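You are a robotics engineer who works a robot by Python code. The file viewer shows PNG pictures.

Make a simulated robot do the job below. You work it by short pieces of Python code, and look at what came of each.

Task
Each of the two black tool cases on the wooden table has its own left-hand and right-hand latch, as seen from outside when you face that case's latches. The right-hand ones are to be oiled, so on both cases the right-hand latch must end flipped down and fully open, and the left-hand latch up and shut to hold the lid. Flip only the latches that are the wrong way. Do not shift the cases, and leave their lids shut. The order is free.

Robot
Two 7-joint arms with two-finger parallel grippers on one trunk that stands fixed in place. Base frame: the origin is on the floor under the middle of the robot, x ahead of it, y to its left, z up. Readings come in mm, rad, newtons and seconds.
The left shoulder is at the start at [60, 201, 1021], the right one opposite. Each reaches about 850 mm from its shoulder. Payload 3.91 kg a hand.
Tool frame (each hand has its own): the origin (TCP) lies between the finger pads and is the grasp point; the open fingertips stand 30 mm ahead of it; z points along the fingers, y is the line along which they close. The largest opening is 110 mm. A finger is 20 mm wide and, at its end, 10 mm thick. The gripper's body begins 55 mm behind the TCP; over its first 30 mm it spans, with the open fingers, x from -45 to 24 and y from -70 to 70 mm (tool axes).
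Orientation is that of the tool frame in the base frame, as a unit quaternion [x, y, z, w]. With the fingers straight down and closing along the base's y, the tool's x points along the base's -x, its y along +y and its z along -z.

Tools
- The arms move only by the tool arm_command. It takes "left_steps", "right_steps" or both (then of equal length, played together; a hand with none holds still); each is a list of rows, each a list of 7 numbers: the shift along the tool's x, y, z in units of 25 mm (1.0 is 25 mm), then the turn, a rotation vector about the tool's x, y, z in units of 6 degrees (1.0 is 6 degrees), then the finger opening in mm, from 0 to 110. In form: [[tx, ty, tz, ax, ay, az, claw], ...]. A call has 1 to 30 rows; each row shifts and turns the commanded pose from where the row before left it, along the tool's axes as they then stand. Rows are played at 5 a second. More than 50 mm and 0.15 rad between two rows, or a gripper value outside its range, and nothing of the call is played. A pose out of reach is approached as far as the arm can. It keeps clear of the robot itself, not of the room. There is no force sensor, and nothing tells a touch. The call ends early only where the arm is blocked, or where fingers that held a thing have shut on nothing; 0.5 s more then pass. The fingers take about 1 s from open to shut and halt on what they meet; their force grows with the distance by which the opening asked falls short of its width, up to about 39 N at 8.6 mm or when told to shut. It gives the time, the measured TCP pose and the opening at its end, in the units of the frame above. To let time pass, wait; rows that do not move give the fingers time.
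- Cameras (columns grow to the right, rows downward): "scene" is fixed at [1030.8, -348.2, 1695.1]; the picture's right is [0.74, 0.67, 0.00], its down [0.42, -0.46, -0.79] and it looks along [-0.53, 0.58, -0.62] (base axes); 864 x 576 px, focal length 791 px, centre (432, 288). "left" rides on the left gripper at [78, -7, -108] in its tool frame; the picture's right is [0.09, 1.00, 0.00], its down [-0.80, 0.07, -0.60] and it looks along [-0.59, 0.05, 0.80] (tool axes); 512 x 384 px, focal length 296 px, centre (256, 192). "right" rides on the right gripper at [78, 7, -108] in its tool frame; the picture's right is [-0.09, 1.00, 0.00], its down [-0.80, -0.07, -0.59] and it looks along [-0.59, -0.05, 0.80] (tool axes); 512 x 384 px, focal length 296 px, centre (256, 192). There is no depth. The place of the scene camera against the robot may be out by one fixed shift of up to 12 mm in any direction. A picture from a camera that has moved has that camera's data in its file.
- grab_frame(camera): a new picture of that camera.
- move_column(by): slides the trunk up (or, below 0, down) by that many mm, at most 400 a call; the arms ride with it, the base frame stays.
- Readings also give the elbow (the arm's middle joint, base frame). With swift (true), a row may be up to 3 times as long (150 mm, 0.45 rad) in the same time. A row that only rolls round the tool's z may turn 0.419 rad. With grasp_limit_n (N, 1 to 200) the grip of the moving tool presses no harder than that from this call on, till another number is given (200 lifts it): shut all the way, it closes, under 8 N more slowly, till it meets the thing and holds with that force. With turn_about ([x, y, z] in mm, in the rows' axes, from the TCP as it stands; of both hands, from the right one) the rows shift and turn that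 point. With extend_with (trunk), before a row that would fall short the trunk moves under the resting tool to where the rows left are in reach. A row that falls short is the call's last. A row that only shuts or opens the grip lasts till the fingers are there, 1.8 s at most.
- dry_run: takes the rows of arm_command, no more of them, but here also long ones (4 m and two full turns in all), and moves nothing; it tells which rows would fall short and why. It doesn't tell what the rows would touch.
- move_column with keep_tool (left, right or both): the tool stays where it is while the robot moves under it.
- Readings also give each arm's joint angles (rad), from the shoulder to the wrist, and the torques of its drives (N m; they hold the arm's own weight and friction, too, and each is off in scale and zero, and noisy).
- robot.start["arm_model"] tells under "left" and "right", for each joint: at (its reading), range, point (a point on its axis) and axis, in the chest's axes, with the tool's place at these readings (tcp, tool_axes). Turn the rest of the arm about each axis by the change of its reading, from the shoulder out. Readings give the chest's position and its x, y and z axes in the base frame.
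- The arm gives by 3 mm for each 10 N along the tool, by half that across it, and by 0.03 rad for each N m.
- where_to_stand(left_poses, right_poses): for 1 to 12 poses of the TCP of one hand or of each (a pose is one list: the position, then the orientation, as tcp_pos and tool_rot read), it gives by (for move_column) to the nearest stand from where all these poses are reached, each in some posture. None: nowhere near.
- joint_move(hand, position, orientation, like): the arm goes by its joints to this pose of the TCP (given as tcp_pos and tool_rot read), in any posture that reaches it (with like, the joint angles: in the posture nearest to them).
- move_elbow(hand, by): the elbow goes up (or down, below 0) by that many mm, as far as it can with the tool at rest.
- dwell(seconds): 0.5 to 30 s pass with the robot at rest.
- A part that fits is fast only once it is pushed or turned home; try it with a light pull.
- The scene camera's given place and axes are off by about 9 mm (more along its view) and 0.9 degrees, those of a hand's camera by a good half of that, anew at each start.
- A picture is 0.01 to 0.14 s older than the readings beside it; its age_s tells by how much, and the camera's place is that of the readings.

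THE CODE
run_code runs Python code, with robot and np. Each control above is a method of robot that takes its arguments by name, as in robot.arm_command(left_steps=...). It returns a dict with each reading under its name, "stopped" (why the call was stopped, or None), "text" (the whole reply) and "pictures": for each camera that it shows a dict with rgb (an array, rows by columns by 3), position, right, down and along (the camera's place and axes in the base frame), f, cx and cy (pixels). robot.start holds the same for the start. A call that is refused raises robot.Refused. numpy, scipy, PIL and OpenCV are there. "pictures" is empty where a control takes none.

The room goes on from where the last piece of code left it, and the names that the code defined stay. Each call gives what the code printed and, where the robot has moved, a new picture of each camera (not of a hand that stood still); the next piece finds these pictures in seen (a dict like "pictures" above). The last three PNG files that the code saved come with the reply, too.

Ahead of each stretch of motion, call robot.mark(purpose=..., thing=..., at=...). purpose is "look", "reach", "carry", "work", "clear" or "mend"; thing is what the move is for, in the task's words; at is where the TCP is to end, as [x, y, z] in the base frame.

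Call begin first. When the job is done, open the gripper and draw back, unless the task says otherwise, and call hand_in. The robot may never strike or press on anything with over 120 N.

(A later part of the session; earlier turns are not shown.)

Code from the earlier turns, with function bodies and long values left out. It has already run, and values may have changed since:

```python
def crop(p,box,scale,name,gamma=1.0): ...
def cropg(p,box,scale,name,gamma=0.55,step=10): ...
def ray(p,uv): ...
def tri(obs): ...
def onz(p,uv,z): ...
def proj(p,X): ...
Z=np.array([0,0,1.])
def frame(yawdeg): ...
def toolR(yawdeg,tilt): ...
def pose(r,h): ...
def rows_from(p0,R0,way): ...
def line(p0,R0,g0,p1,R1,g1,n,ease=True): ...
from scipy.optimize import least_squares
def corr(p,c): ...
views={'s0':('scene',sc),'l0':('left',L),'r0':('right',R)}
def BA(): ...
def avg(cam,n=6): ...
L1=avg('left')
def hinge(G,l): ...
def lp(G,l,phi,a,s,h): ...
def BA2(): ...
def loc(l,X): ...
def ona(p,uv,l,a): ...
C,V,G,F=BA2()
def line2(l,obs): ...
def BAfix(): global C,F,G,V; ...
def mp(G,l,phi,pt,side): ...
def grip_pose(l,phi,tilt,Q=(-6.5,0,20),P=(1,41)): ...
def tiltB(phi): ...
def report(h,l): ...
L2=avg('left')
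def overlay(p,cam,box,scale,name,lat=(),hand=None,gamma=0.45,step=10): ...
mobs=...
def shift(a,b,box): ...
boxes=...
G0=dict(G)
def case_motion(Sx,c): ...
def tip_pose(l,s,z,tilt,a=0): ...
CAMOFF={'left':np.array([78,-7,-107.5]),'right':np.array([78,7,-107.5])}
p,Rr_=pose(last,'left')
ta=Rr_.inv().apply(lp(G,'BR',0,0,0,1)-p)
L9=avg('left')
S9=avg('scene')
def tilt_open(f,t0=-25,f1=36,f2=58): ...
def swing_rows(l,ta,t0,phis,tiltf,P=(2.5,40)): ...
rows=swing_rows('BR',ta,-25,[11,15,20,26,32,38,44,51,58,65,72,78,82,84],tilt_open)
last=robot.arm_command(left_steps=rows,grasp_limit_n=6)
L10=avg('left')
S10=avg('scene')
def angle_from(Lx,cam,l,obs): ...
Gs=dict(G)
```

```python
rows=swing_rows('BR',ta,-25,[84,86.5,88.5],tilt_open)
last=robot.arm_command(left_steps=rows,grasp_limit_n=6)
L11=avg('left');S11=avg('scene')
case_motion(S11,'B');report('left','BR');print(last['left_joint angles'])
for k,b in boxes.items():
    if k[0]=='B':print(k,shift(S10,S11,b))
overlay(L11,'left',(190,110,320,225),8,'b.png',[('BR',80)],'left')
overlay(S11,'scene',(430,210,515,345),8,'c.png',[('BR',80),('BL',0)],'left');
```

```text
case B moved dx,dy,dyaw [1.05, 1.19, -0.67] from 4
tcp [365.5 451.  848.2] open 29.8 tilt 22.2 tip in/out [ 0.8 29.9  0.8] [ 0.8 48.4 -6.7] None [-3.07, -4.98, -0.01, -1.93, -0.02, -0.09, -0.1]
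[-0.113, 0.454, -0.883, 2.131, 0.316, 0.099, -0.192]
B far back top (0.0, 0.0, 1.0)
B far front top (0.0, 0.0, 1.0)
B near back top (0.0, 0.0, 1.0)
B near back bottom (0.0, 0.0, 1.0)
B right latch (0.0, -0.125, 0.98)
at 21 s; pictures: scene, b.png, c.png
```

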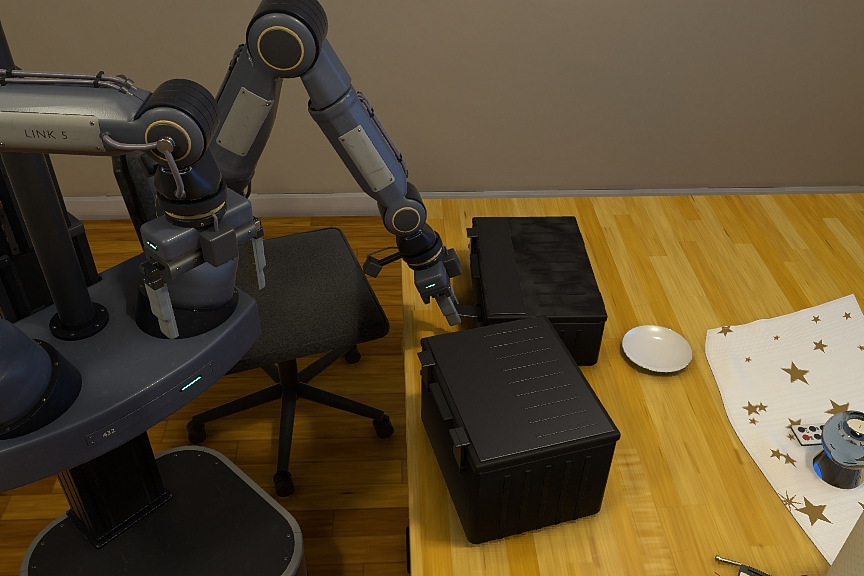

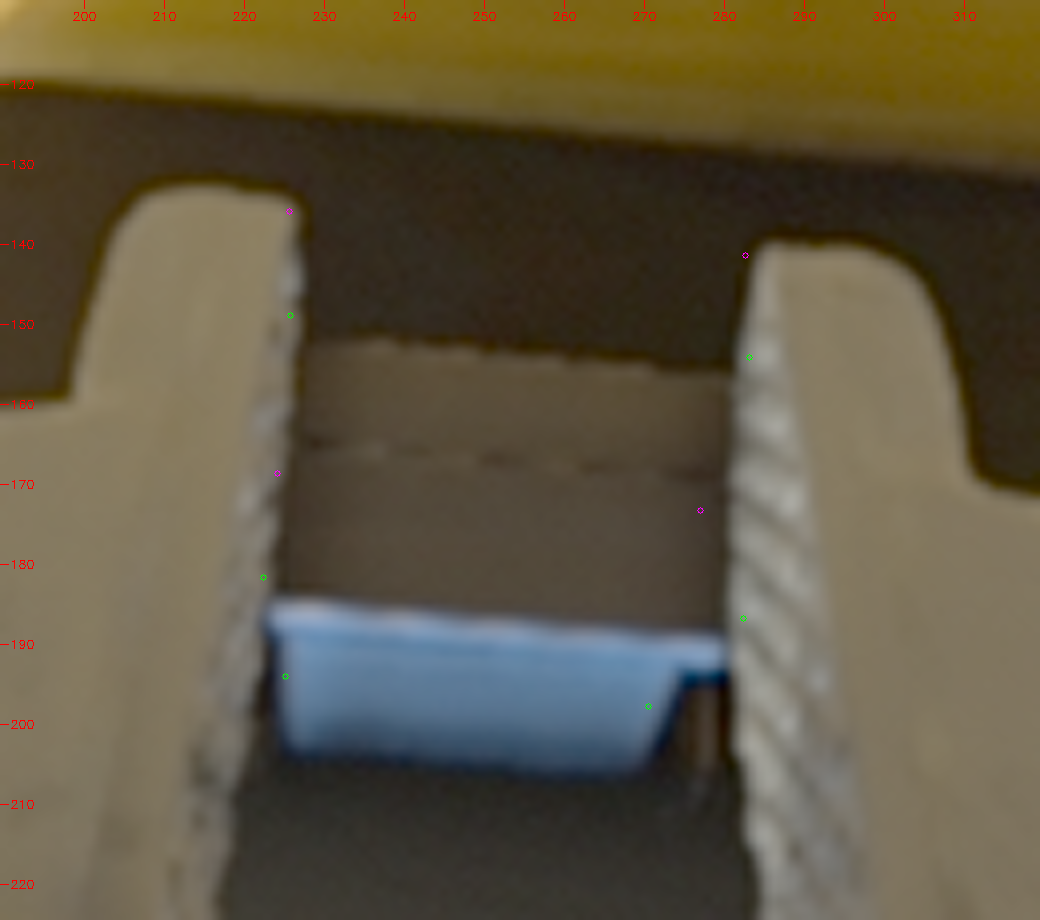

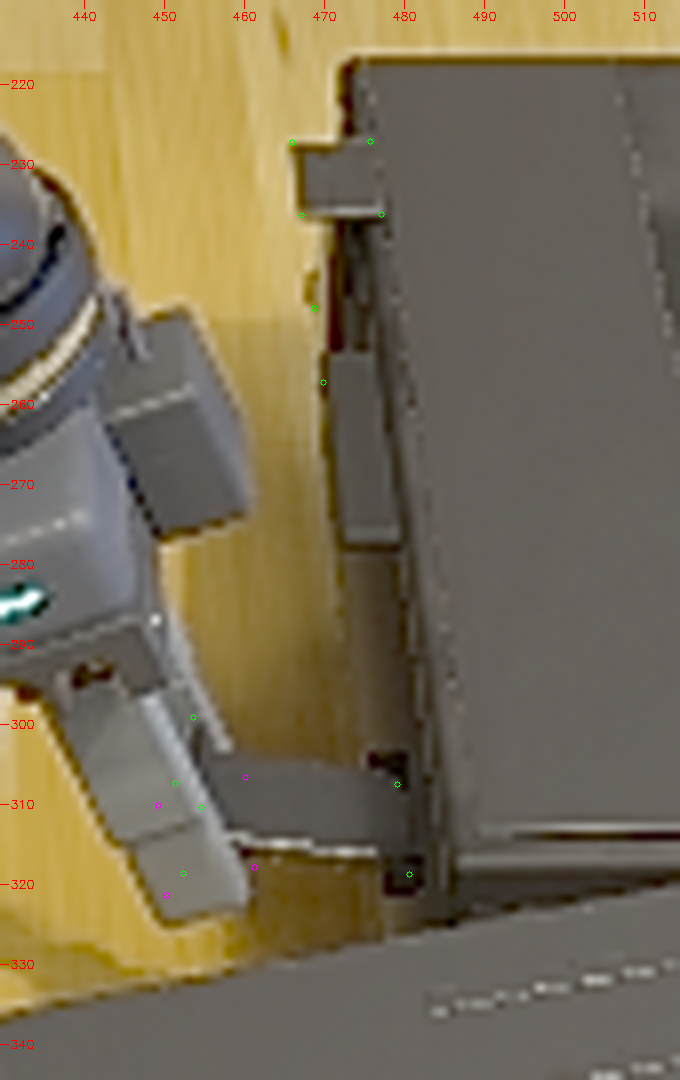

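```python
rows=swing_rows('BR',ta,-25,[84,86.5,88.5],tilt_open)
last=robot.arm_command(left_steps=rows,grasp_limit_n=6)
L12=avg('left');S12=avg('scene')
case_motion(S12,'B');report('left','BR');print(last['left_joint angles'])
for k,b in boxes.items():
    if k[0]=='B':print(k,shift(S10,S12,b))
overlay(L12,'left',(190,110,320,225),8,'b.png',[('BR',80)],'left')
overlay(S12,'scene',(430,210,515,345),8,'c.png',[('BR',80),('BL',0)],'left');
```

```text
case B moved dx,dy,dyaw [1.21, 1.06, -0.66] from 4
tcp [365.9 451.3 841.8] open 29.9 tilt 22.4 tip in/out [ 0.6 29.3 -5.5] [  0.7  47.8 -13.1] None [-3.71, -5.57, -0.11, -1.64, -0.1, 0.25, -0.05]
[-0.087, 0.459, -0.857, 2.129, 0.319, 0.087, -0.195]
B far back top (0.0, 0.125, 1.0)
B far front top (-0.125, 0.125, 0.99)
B near back top (0.125, 0.0, 1.0)
B near back bottom (0.0, 0.125, 1.0)
B right latch (0.0, -0.375, 0.99)
at 22 s; pictures: scene, left, b.png, c.png
```

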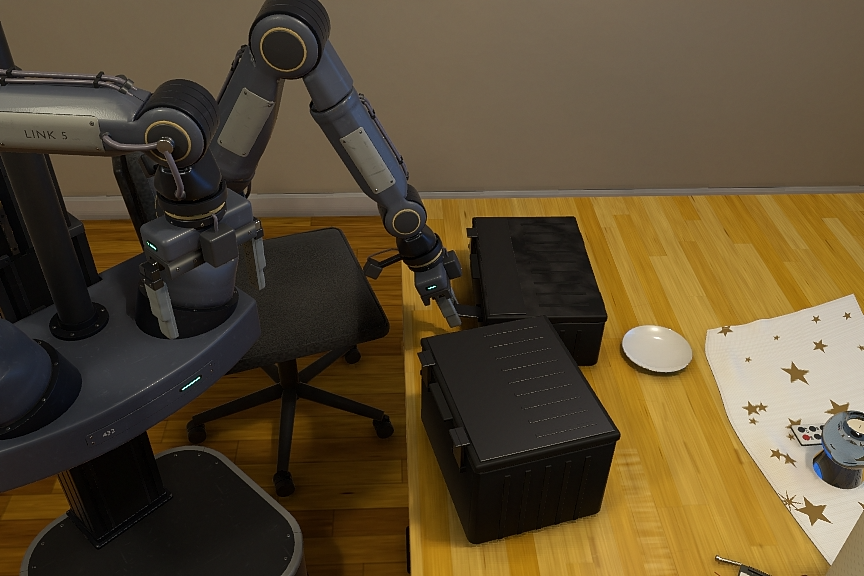

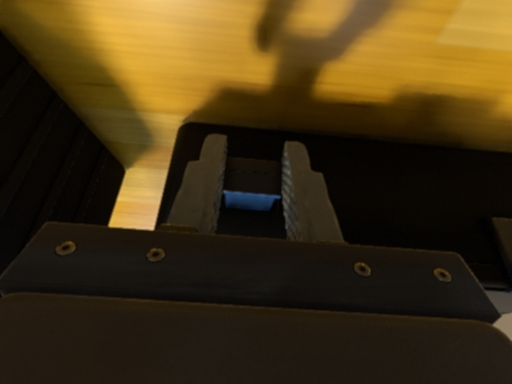

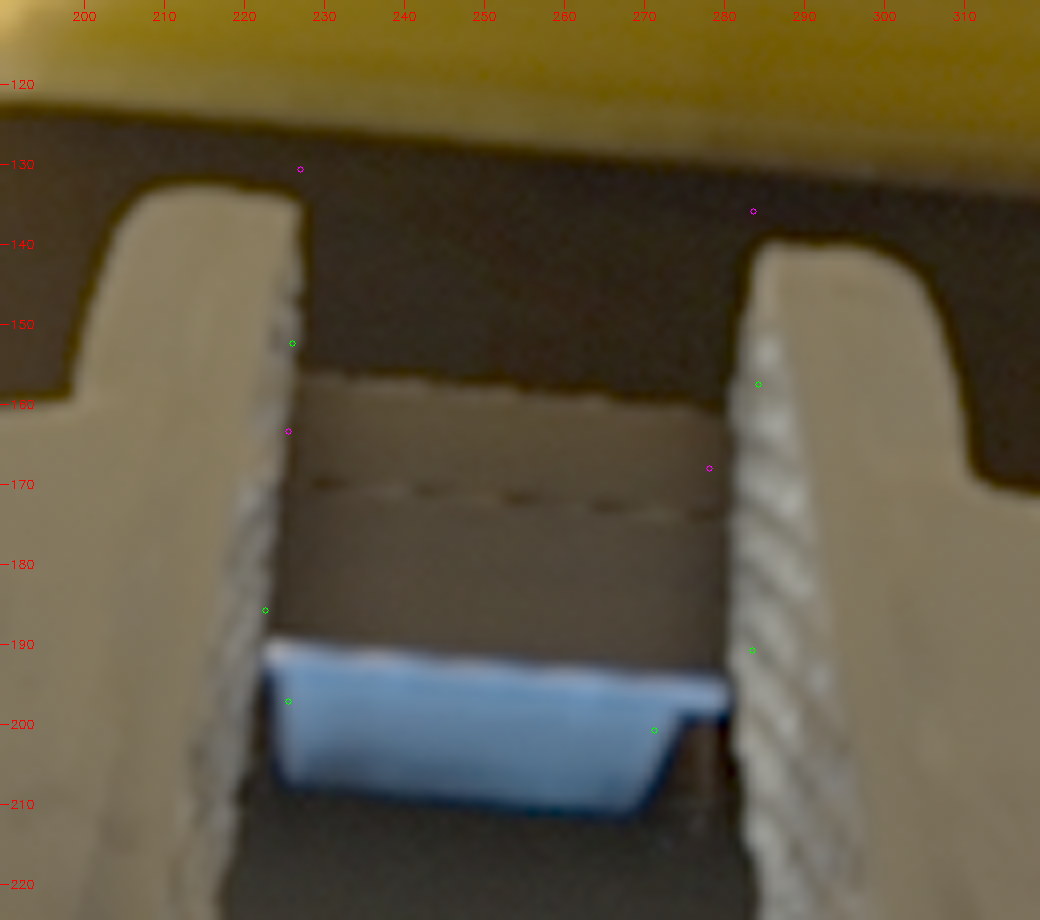

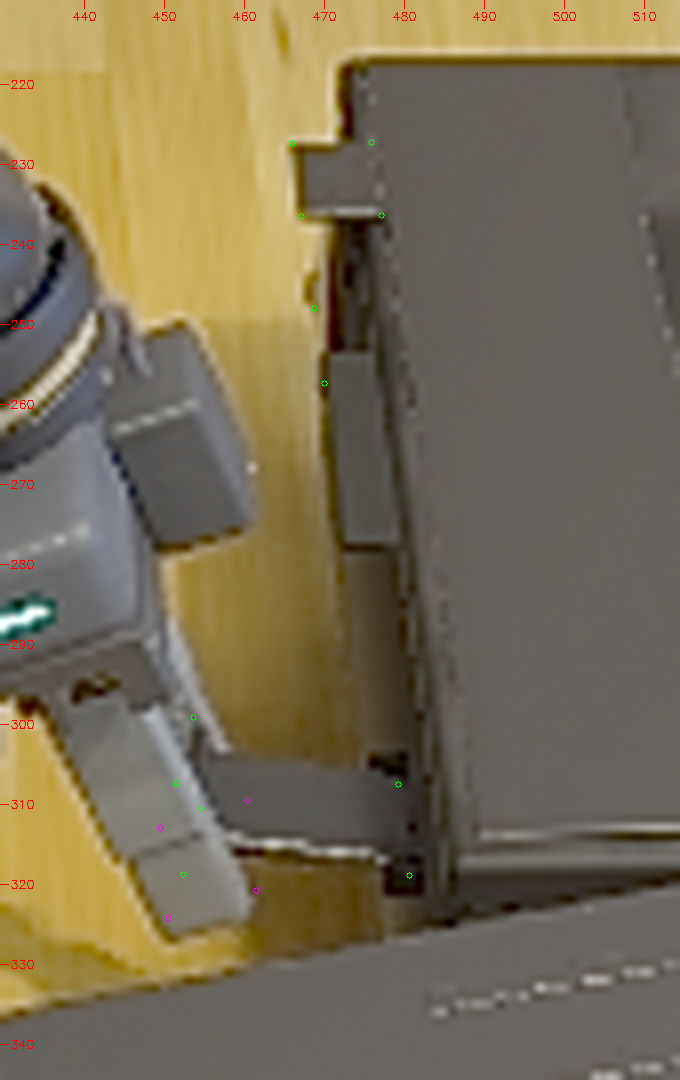

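```python
p,Rr_=pose(last,'left')
n,u=frame(G['Byaw'])
pe=p-n*55+Z*130
pR,RR=pose(last,'right')
pre=tip_pose('AR',22,105,18)
def tiltA(f):return tilt_open(f,18,18,38)
w=[(*pre,50),(*tip_pose('AR',-2.3,36,18),44)]+[(*grip_pose('AR',f,tiltA(f),(-5,0,23),(3,41)),44) for f in (20,40,60,86)]
print(robot.dry_run(right_steps=rows_from(pR,RR,w))['text'])
robot.mark(purpose='clear',thing='right-hand latch of the far tool case',at=pe.tolist())
last=robot.arm_command(left_steps=rows_from(p,Rr_,[(p,Rr_,48)]+line(p,Rr_,48,pe,toolR(G['Byaw'],18),60,6)))
pR,RR=pose(last,'right')
robot.mark(purpose='reach',thing='right-hand latch of the near tool case',at=w[1][0].tolist())
last=robot.arm_command(right_steps=rows_from(pR,RR,line(pR,RR,110,*pre,50,12)))
R13=avg('right');S13=avg('scene');L13=avg('left');r13=last
print(last['text'])
case_motion(S13,'B');case_motion(S13,'A');report('right','AR')
overlay(R13,'right',(190,70,320,200),8,'a.png',[('AR',0)],'right')
overlay(R13,'right',(390,50,512,180),8,'b.png',[('AL',0)],'right')
overlay(L13,'left',(200,50,512,180),4,'c.png',[('BR',80),('BL',0)],'left',step=20);
```

```text
every row is in reach
time: 27.7
left_tcp_pos: [326.1, 414.1, 970.6]
left_tool_rot: [-0.37, 0.916, 0.059, 0.143]
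left_opening: 58.9
left_joint angles: [-1.223, 0.398, -1.962, 2.145, 0.143, 0.606, -0.03]
left_joint torques: [-1.98, 1.75, -0.93, -4.84, -0.04, -0.41, -0.06]
left_elbow: [103.0, 194.4, 1358.0]
right_tcp_pos: [588.7, 149.2, 1010.6]
right_tool_rot: [-0.483, 0.862, 0.076, 0.137]
right_opening: 49.8
right_joint angles: [-0.609, 1.087, -0.009, 0.759, -0.159, 1.206, -0.394]
right_joint torques: [-5.19, -19.37, 0.91, -6.32, 0.06, -0.39, -0.06]
right_elbow: [305.9, -95.3, 1228.0]
right joints allow a turn about the tool's z of: [3.665, -2.793]
trunk travel left (down, up): [-465.0, 125.0]
chest position: [2.5, 1.4, 1020.9]
chest axes: [[1.0, 0.0, -0.0018], [0.0, 1.0, -0.0009], [0.0018, 0.0009, 1.0]]
case B moved dx,dy,dyaw [1.37, 1.05, -0.62] from 4
case A moved dx,dy,dyaw [0.02, 0.1, -0.0] from 3
tcp [ 588.7  149.2 1010.6] open 49.8 tilt 18.0 tip in/out [  1.1  24.6 106.6] [  1.   43.6 100.4] None [-5.19, -19.37, 0.91, -6.32, 0.06, -0.39, -0.06]
at 28 s; pictures: scene, right, left, a.png, b.png, c.png
```

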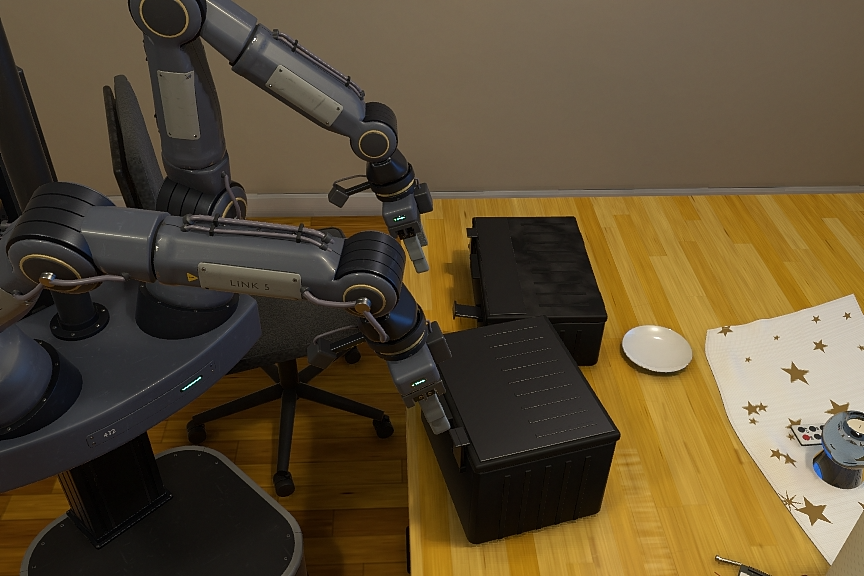

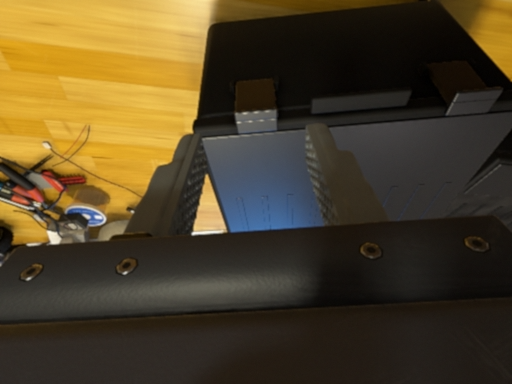

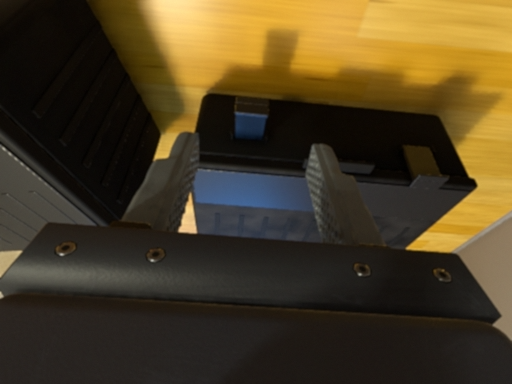

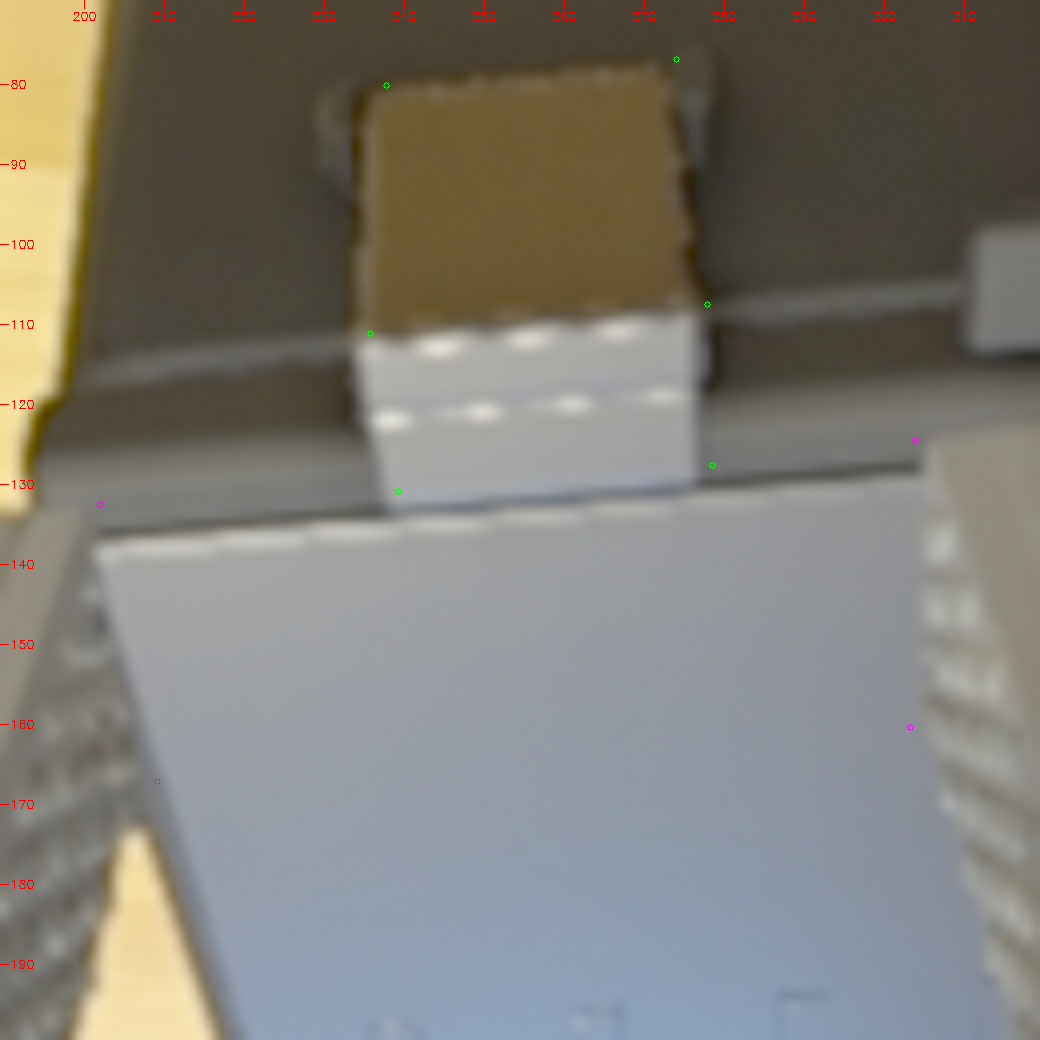

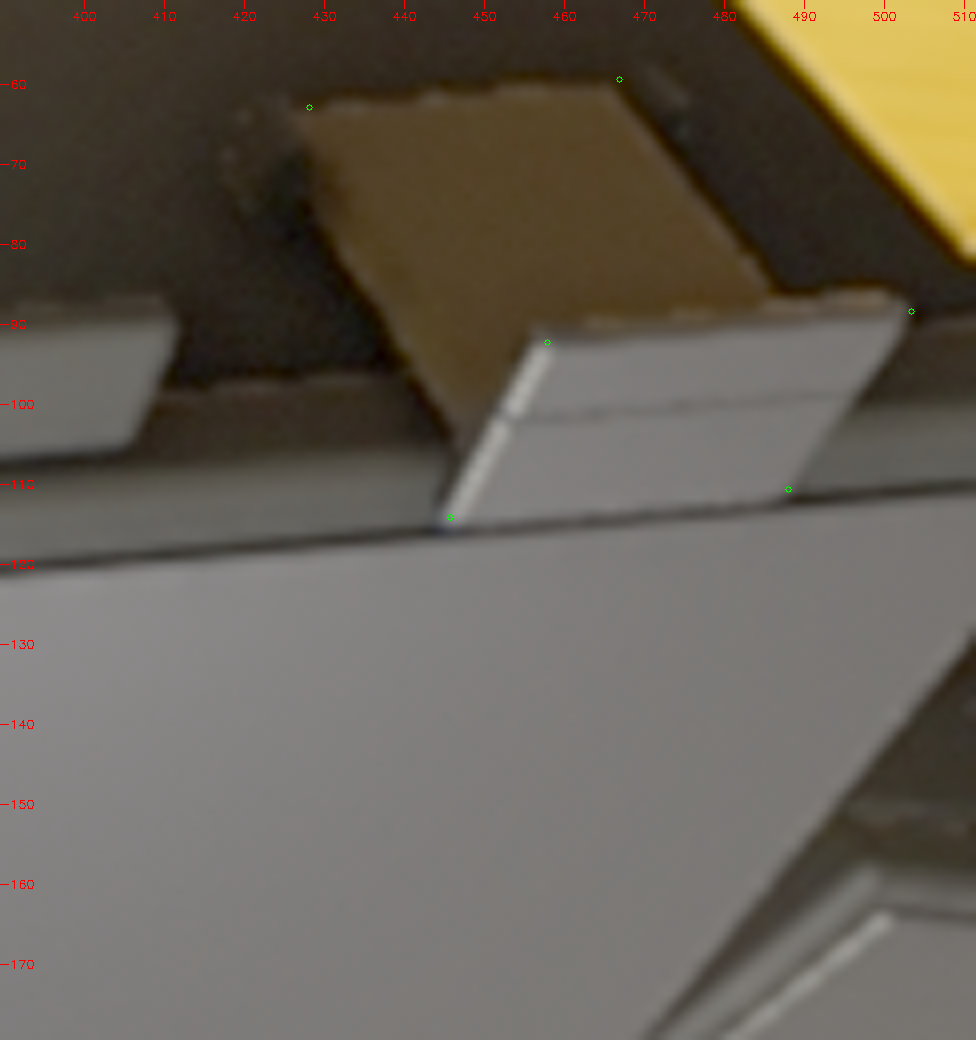

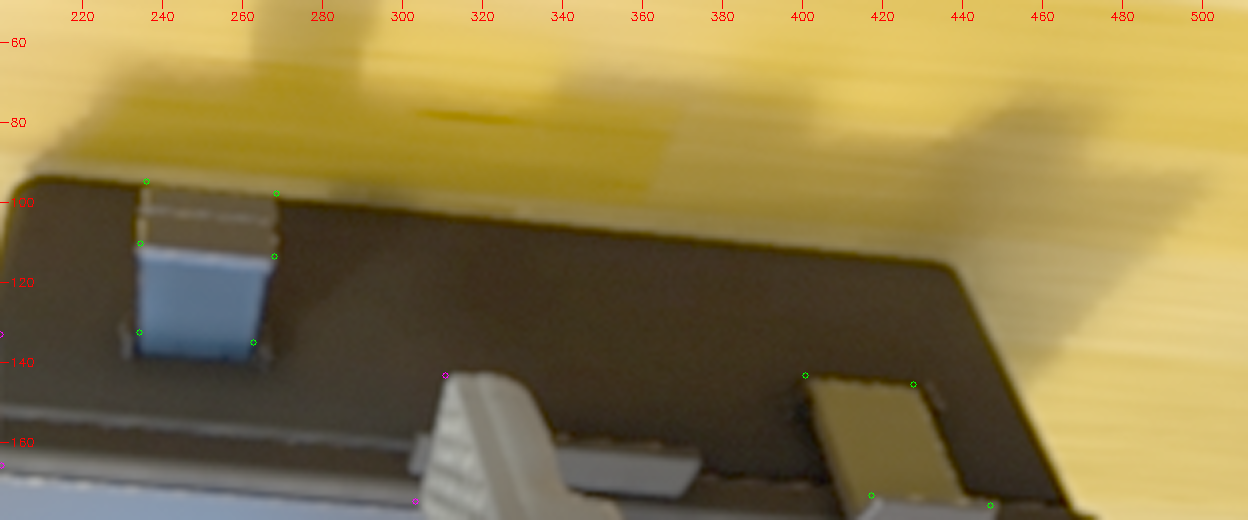

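```python
views['r13']=('right',R13)
mobs+=[('AR',0,'o',1,'r13',(233.8,111.8)),('AR',0,'o',-1,'r13',(277,108.3)),('AR',0,'i',1,'r13',(237.5,132.7)),('AR',0,'i',-1,'r13',(276.7,129.7)),('AR',0,'fo',1,'r13',(235.3,80.5)),('AR',0,'fo',-1,'r13',(273,77.3)),
('AL',0,'o',1,'r13',(456.7,92.3)),('AL',0,'o',-1,'r13',(503.3,88.7)),('AL',0,'i',1,'r13',(444.5,115.5)),('AL',0,'i',-1,'r13',(487.5,112)),('AL',0,'fo',1,'r13',(426,62.7)),('AL',0,'fo',-1,'r13',(466,59.3))]
BAfix();G0=dict(G);case_motion(S13,'B')
print(hinge(G,'AR')[0])
p,Rr_=pose(last,'right')
pc=np.array(R13['position'])-Rr_.apply(CAMOFF['right']);print(p,pc);p=(p+pc)/2
report('right','AR')
tg=tip_pose('AR',-1.8,36,18)
last=robot.arm_command(right_steps=rows_from(p,Rr_,line(p,Rr_,50,*tg,44,7)))
R14=avg('right');S14=avg('scene');r14=last
case_motion(S14,'A');report('right','AR');print(last['right_joint angles'])
overlay(R14,'right',(190,110,320,225),8,'a.png',[('AR',0)],'right')
overlay(S14,'scene',(420,400,500,480),12,'c.png',[('AR',0)],'right');
```

```text
[[  5.9  -2.9   1.8  -3.3   9.5  -4. ]
 [ -0.5   1.4  -2.5  -0.2   7.4 -10.8]
 [  0.4   4.2   7.2   2.1   5.2  -1.1]] rms 0.7056464156823486 2.5644480075577767
{'Ax': (547.0, 0.8), 'Ay': (225.3, 1.1), 'Az': (878.6, 1.3), 'Ayaw': (58.8, 0.2), 'Ad': (75.0, 0.3), 'Bx': (338.2, 0.9), 'By': (550.0, 0.9), 'Bz': (823.4, 1.0), 'Byaw': (44.7, 0.4), 'Bd': (89.7, 0.3), 'w': (30.2, 0.3), 'H': (44.0, 0.7), 'so': (9.3, 0.9), 'si': (-9.6, 0.9), 'sp': (-0.8, 0.9), 'h0': (-3.6, 0.8), 'phi': (80.3, 0.7), 'wA': (29.7, 0.3), 'HA': (44.0, 1.0)}
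case B moved dx,dy,dyaw [1.37, 1.05, -0.62] from 4
[611.1 186.5 878.6]
[ 588.7  149.2 1010.6] [ 588.8  148.6 1010.2]
tcp [ 588.7  149.2 1010.6] open 49.8 tilt 18.0 tip in/out [  0.3  24.8 106.6] [  0.2  43.8 100.4] None [-5.19, -19.37, 0.91, -6.32, 0.06, -0.39, -0.06]
case A moved dx,dy,dyaw [0.02, 0.1, -0.0] from 3
tcp [601.8 173.5 938.5] open 44.0 tilt 18.0 tip in/out [-1.2 -2.7 34.5] [-1.2 16.3 28.3] None [-5.52, -20.64, 1.09, -6.31, 0.05, -0.38, -0.13]
[-0.592, 1.234, -0.007, 0.71, -0.162, 1.108, -0.401]
at 30 s; pictures: scene, right, a.png, c.png
```

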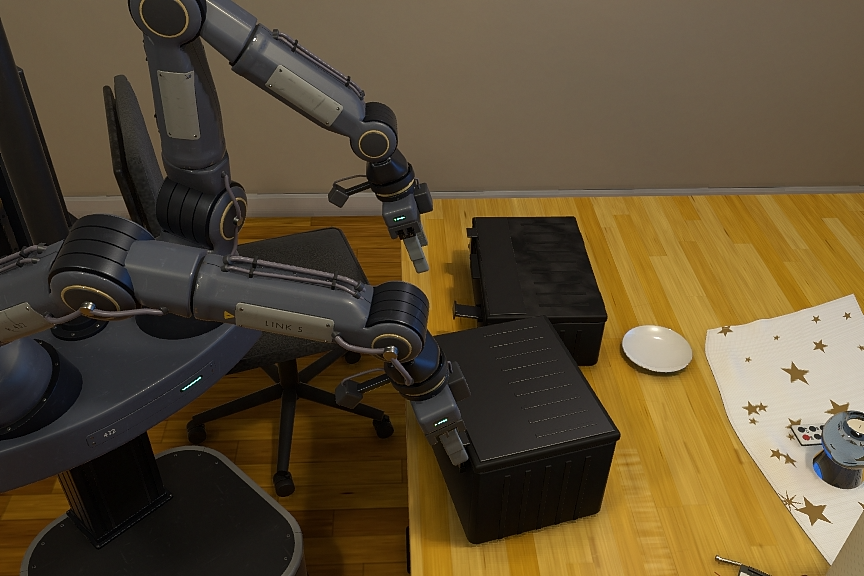

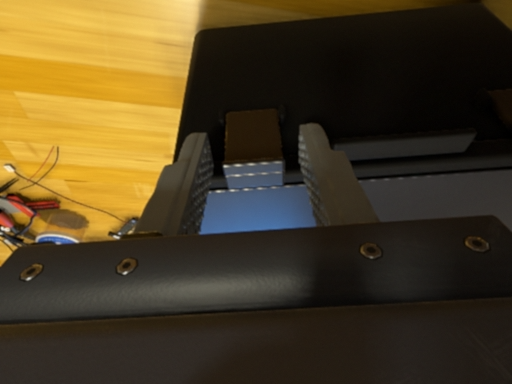

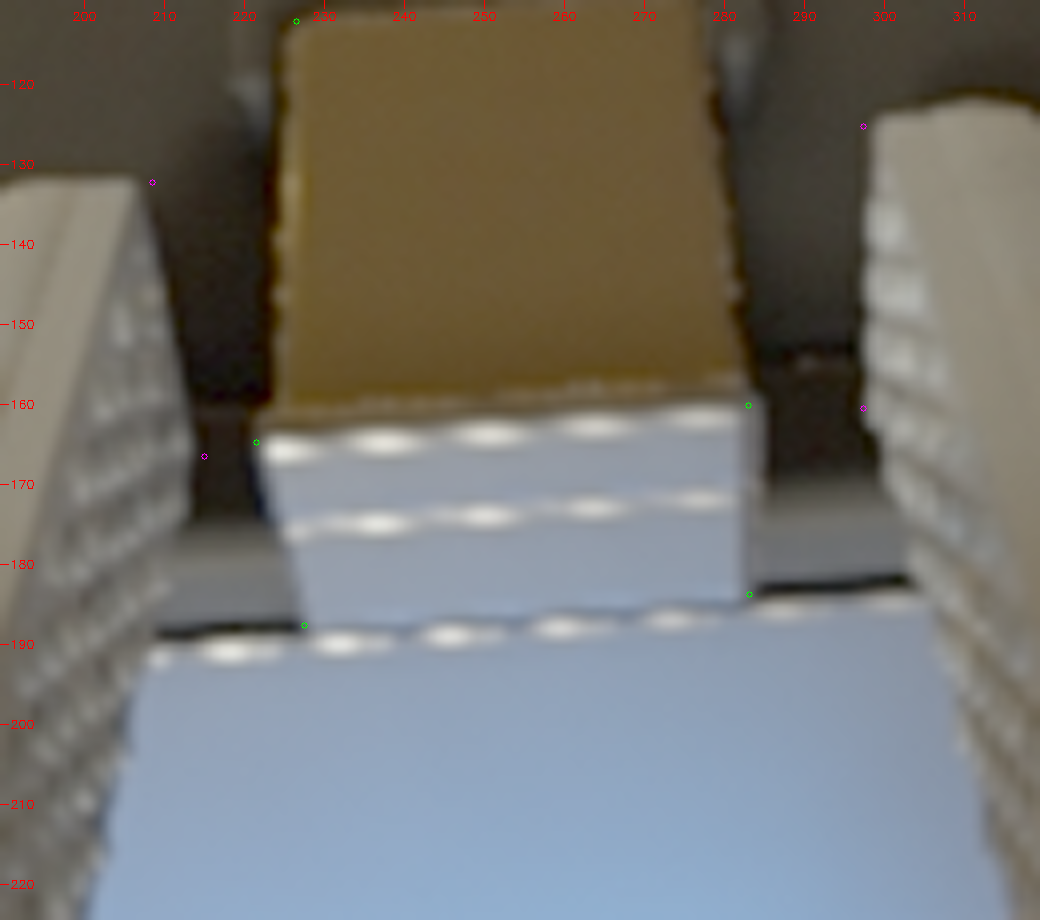

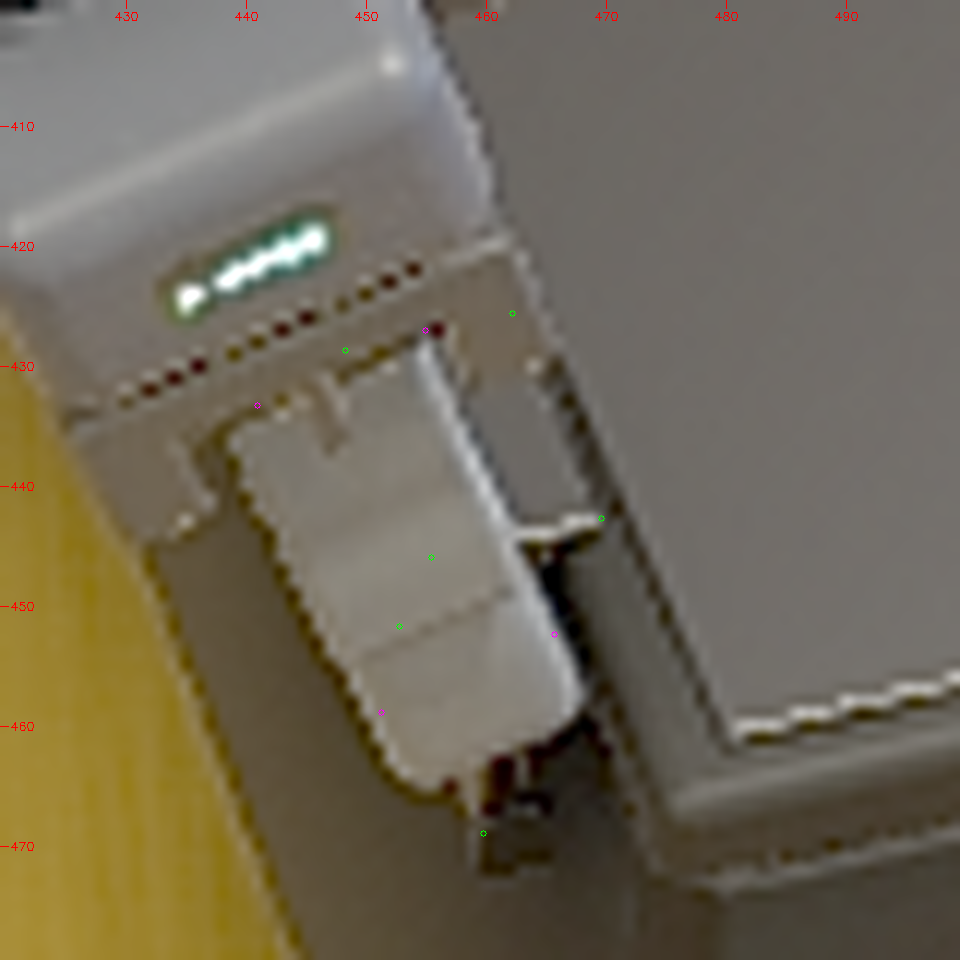

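```python
p,Rr_=pose(last,'right')
ta=Rr_.inv().apply(lp(G,'AR',0,0,0,1)-p);ta[1]=0;print(ta)
def tiltA(f):return tilt_open(f,18,22,42)
robot.mark(purpose='work',thing='right-hand latch of the near tool case',at=grip_pose('AR',80,tiltA(80),(-6,0,22),(3.5,41))[0].tolist())
last=robot.arm_command(right_steps=[[0,-1/25,0,0,0,0,37],[0,0,0,0,0,0,0]]+swing_rows('AR',ta,18,[0,3,7,11],tiltA,(3.5,40)),grasp_limit_n=9)
R15=avg('right');S15=avg('scene')
case_motion(S15,'A');report('right','AR');print(last['right_joint angles'])
overlay(R15,'right',(190,100,320,225),8,'a.png',[('AR',11)],'right')
overlay(S15,'scene',(420,400,500,480),12,'c.png',[('AR',11)],'right');
```

```text
[ 2.9  0.  61. ]
case A moved dx,dy,dyaw [0.24, -0.0, 0.05] from 4
tcp [596.9 163.6 935.6] open 29.8 tilt 29.4 tip in/out [-0.6  3.7 35.8] [-0.5 21.2 26. ] None [-5.34, -18.61, 1.81, -6.3, 0.16, 0.08, 0.01]
[-0.524, 1.089, 0.047, 1.033, -0.131, 0.75, -0.452]
at 32 s; pictures: scene, right, a.png, c.png
```

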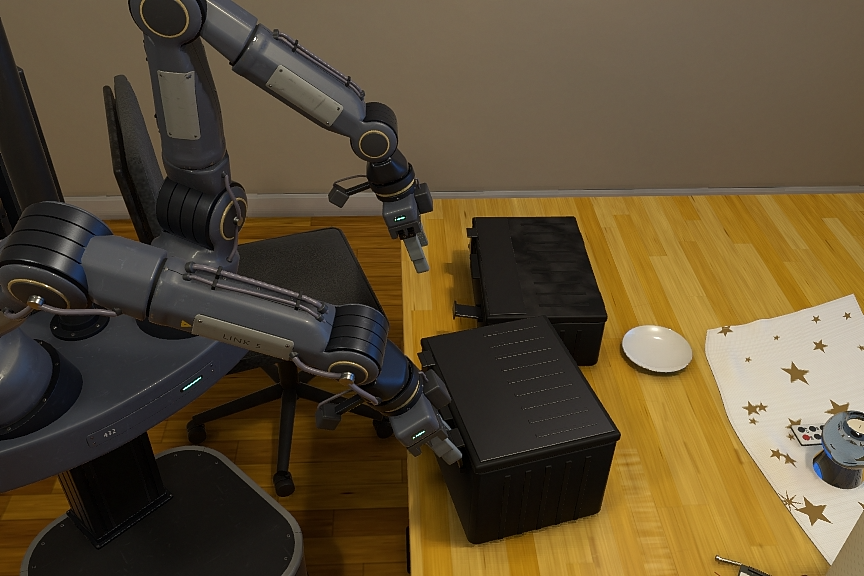

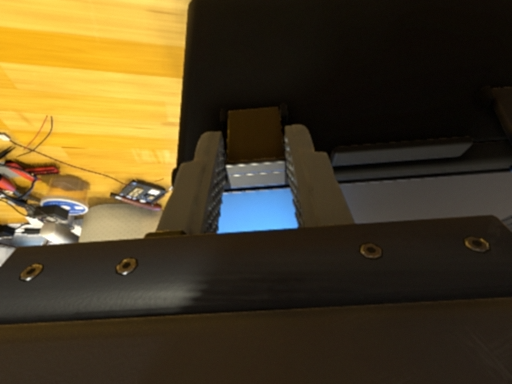

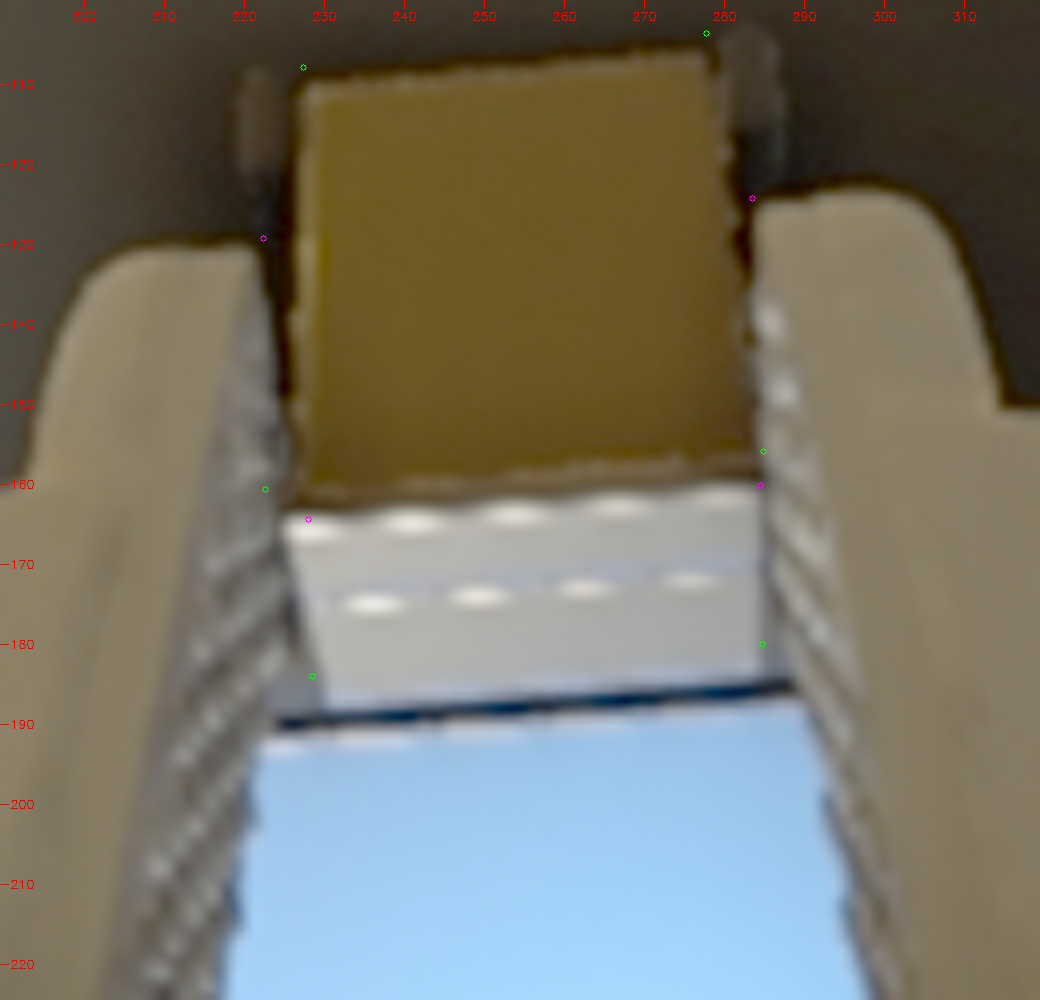

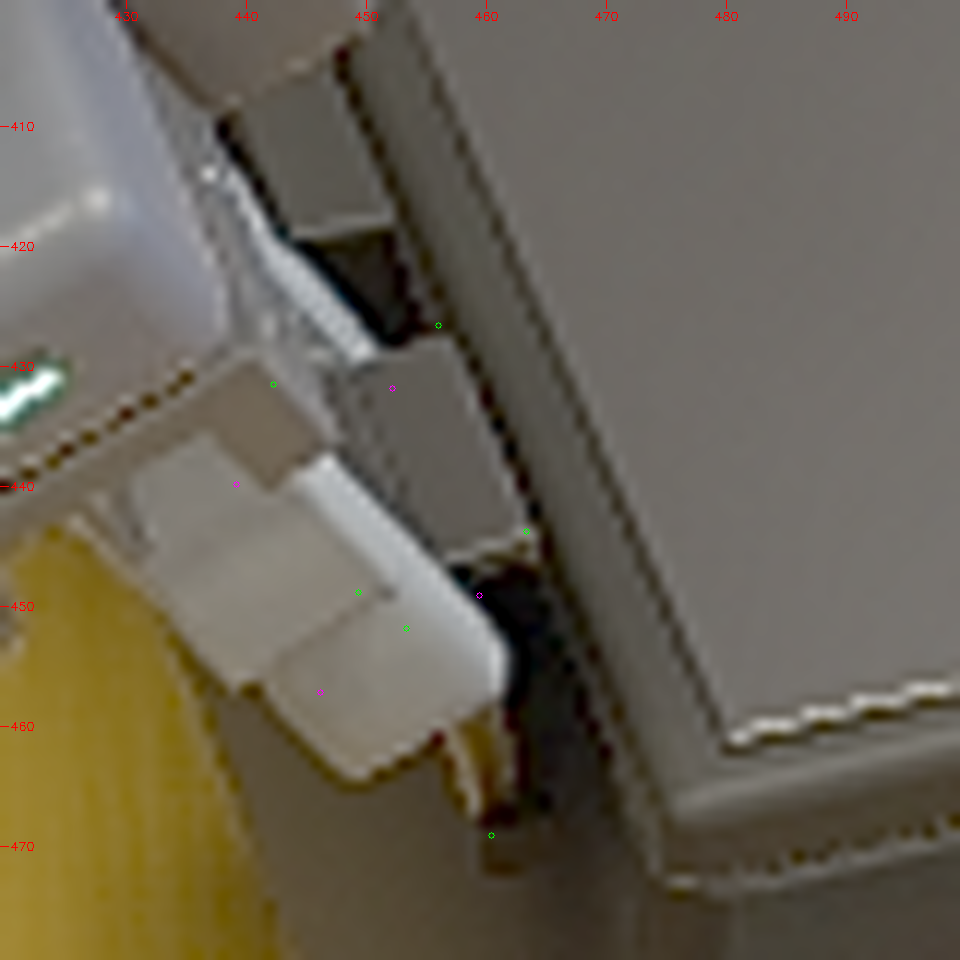

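```python
def tiltA(f):return tilt_open(f,18,16,36)
rows=swing_rows('AR',ta,18,[11,15,20,26,32,39,46,53,60,67,74,80,85,88],tiltA,(3.5,40))
print(robot.dry_run(right_steps=rows)['text'])
last=robot.arm_command(right_steps=rows,grasp_limit_n=6)
R16=avg('right');S16=avg('scene')
case_motion(S16,'A');report('right','AR');print(last['right_joint angles'])
overlay(R16,'right',(190,100,320,225),8,'a.png',[('AR',80)],'right')
overlay(S16,'scene',(400,420,490,500),11,'c.png',[('AR',80)],'right');
```

```text
every row is in reach
case A moved dx,dy,dyaw [0.01, -2.07, 0.0] from 4
tcp [581.3 134.3 893. ] open 29.8 tilt 44.4 tip in/out [ 0.4 30.3 -0.1] [  0.4  44.6 -14. ] None [-5.04, -14.99, 3.33, -3.81, -0.07, -0.38, -0.17]
[-0.293, 1.023, 0.225, 1.419, -0.103, 0.236, -0.641]
at 35 s; pictures: scene, right, a.png, c.png
```

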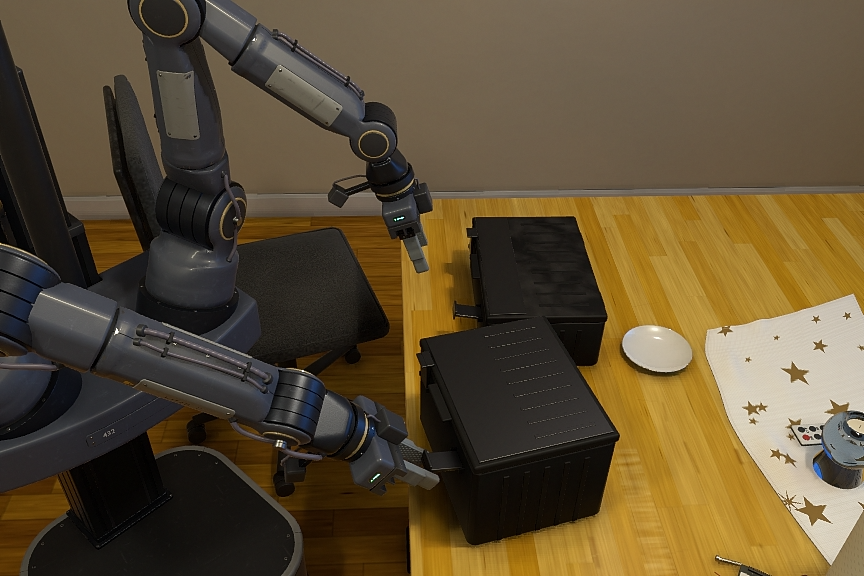

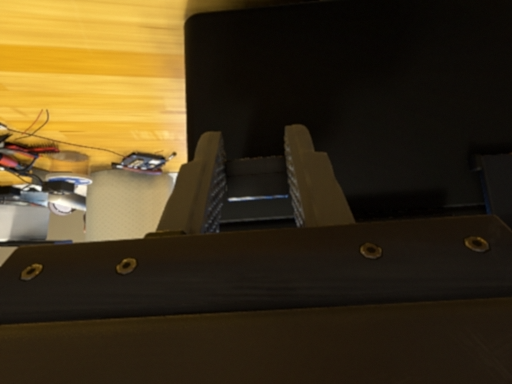

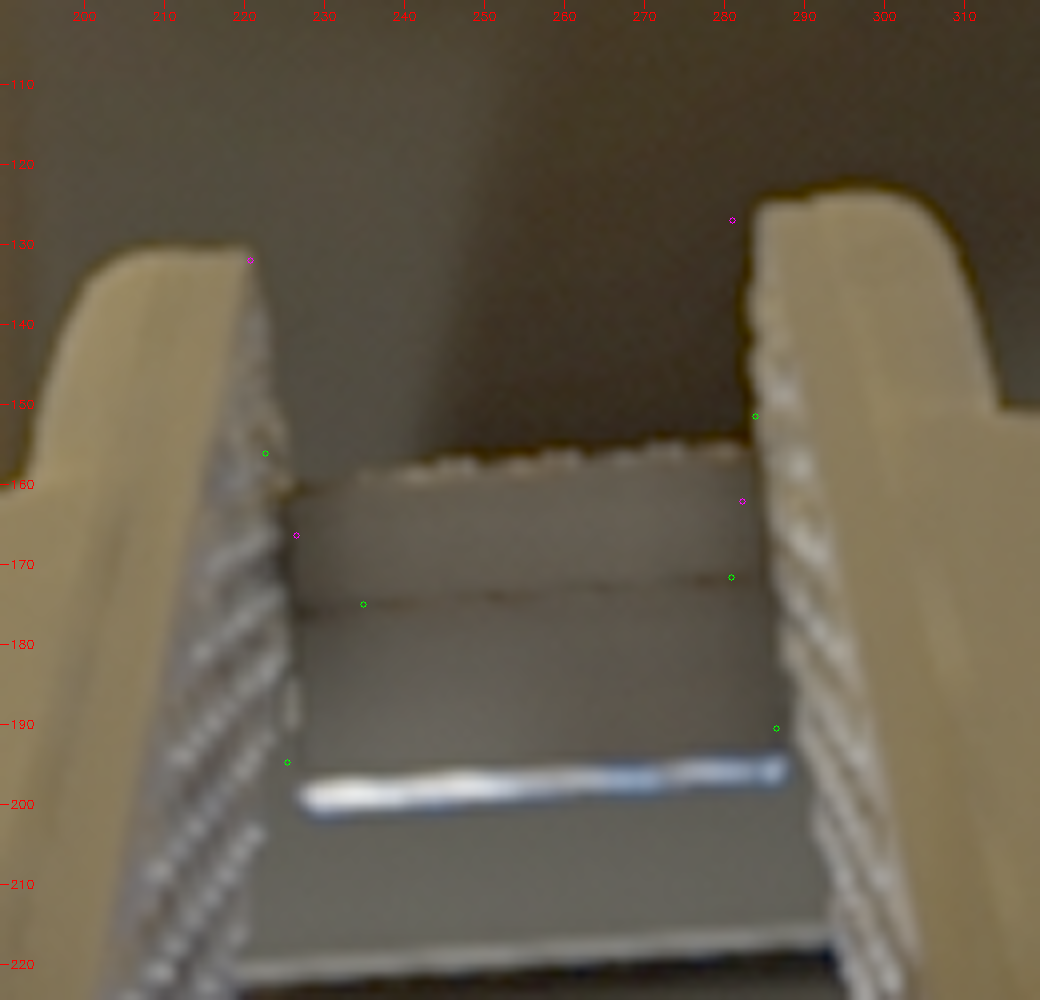

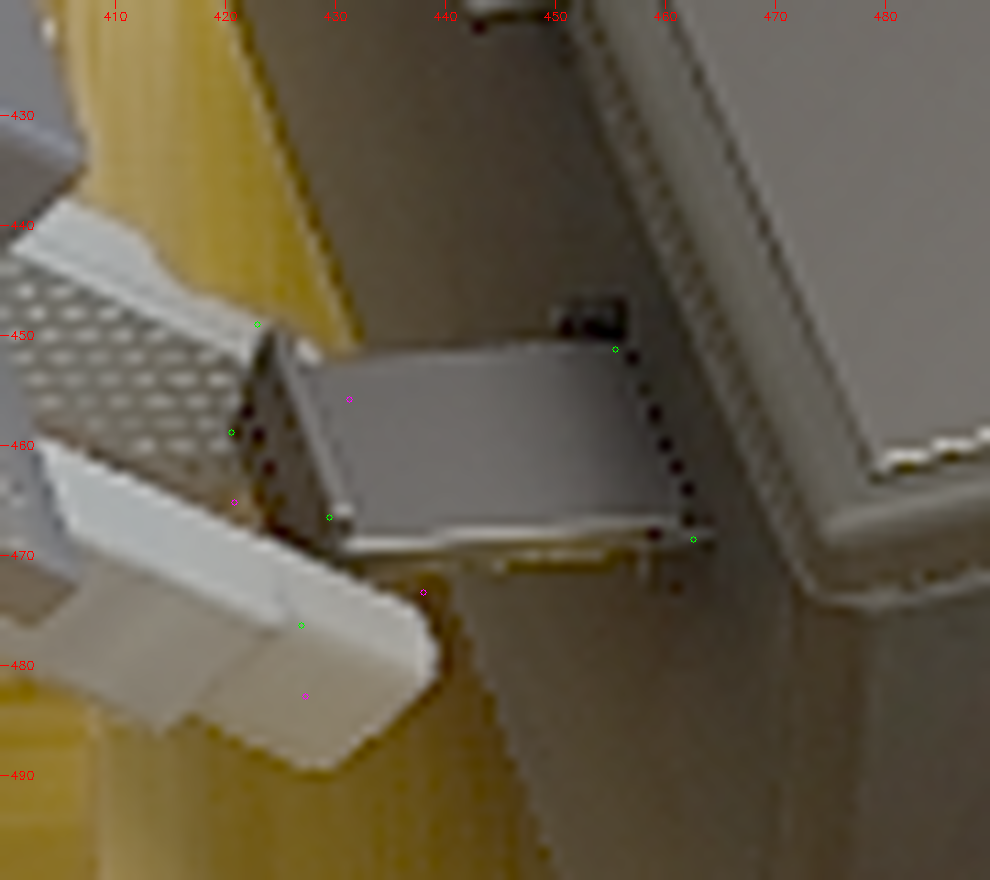

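```python
Gs=dict(G);G.update(G0)
q13=corr(R13,C['right']);q14=corr(R14,C['right']);q16=corr(R16,C['right'])
def ons(p,uv,l,s):
    o,n,u=hinge(G,l);c,d=ray(p,uv);return loc(l,c+d*((o-n*s-c)@n)/(d@n))
print('lip r13',ons(q13,(220,113.2),'AR',-5.5),ons(q13,(295,106.3),'AR',-5.5),'head',ons(q13,(255,110),'AR',G['so']))
print('lip r14',ons(q14,(291,154),'AR',-5.5),'head',ons(q14,(252,161.7),'AR',G['so']))
G.update(Gs)
print('lip r16',ons(q16,(255,217.7),'AR',-5.5))
for f in(76,78,80,82):
    print(f,proj(q16,mp(G,'AR',f,'o',0)),proj(q16,mp(G,'AR',f,'i',0)),proj(corr(S16,C['scene']),mp(G,'AR',f,'i',1)),proj(corr(S16,C['scene']),mp(G,'AR',f,'i',-1)))
overlay(R16,'right',(420,130,512,230),10,'a.png',[('AL',0)],gamma=0.35)
# slope of the plate's near edge in the scene picture
qs=corr(S16,C['scene'])
a=ona(qs,(432,469.2),'AR',15);b=ona(qs,(461,467.2),'AR',15);print(a,b,90-np.degrees(np.arctan2(a[2]-b[2],a[1]-b[1])))
a=ona(qs,(432,452.2),'AR',-15);b=ona(qs,(455,450.5),'AR',-15);print(a,b,90-np.degrees(np.arctan2(a[2]-b[2],a[1]-b[1])))
```

```text
lip r13 [28.2 -5.5 25.8] [-29.6  -5.5  25.4] head [ 0.2  9.3 43.8]
lip r14 [-20.7  -5.5  27. ] head [ 0.   9.3 43.6]
lip r16 [ 3.7 -5.5 25.6]
76 [253.5 160.2] [256.4 198.9] [430.5 464.8] [423.9 447.3]
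78 [253.3 157. ] [256.1 195.8] [430.  465.7] [423.4 448.1]
80 [253.1 153.9] [255.9 192.7] [429.5 466.5] [422.9 449. ]
82 [253.  150.8] [255.6 189.5] [429.  467.3] [422.5 449.8]
[15.  38.4 10.7] [15.  -0.9  1. ] 76.13189745564884
[-15.   29.3   6.3] [-15.   -2.5  -1. ] 77.20669023536226
at 35 s; pictures: a.png
```

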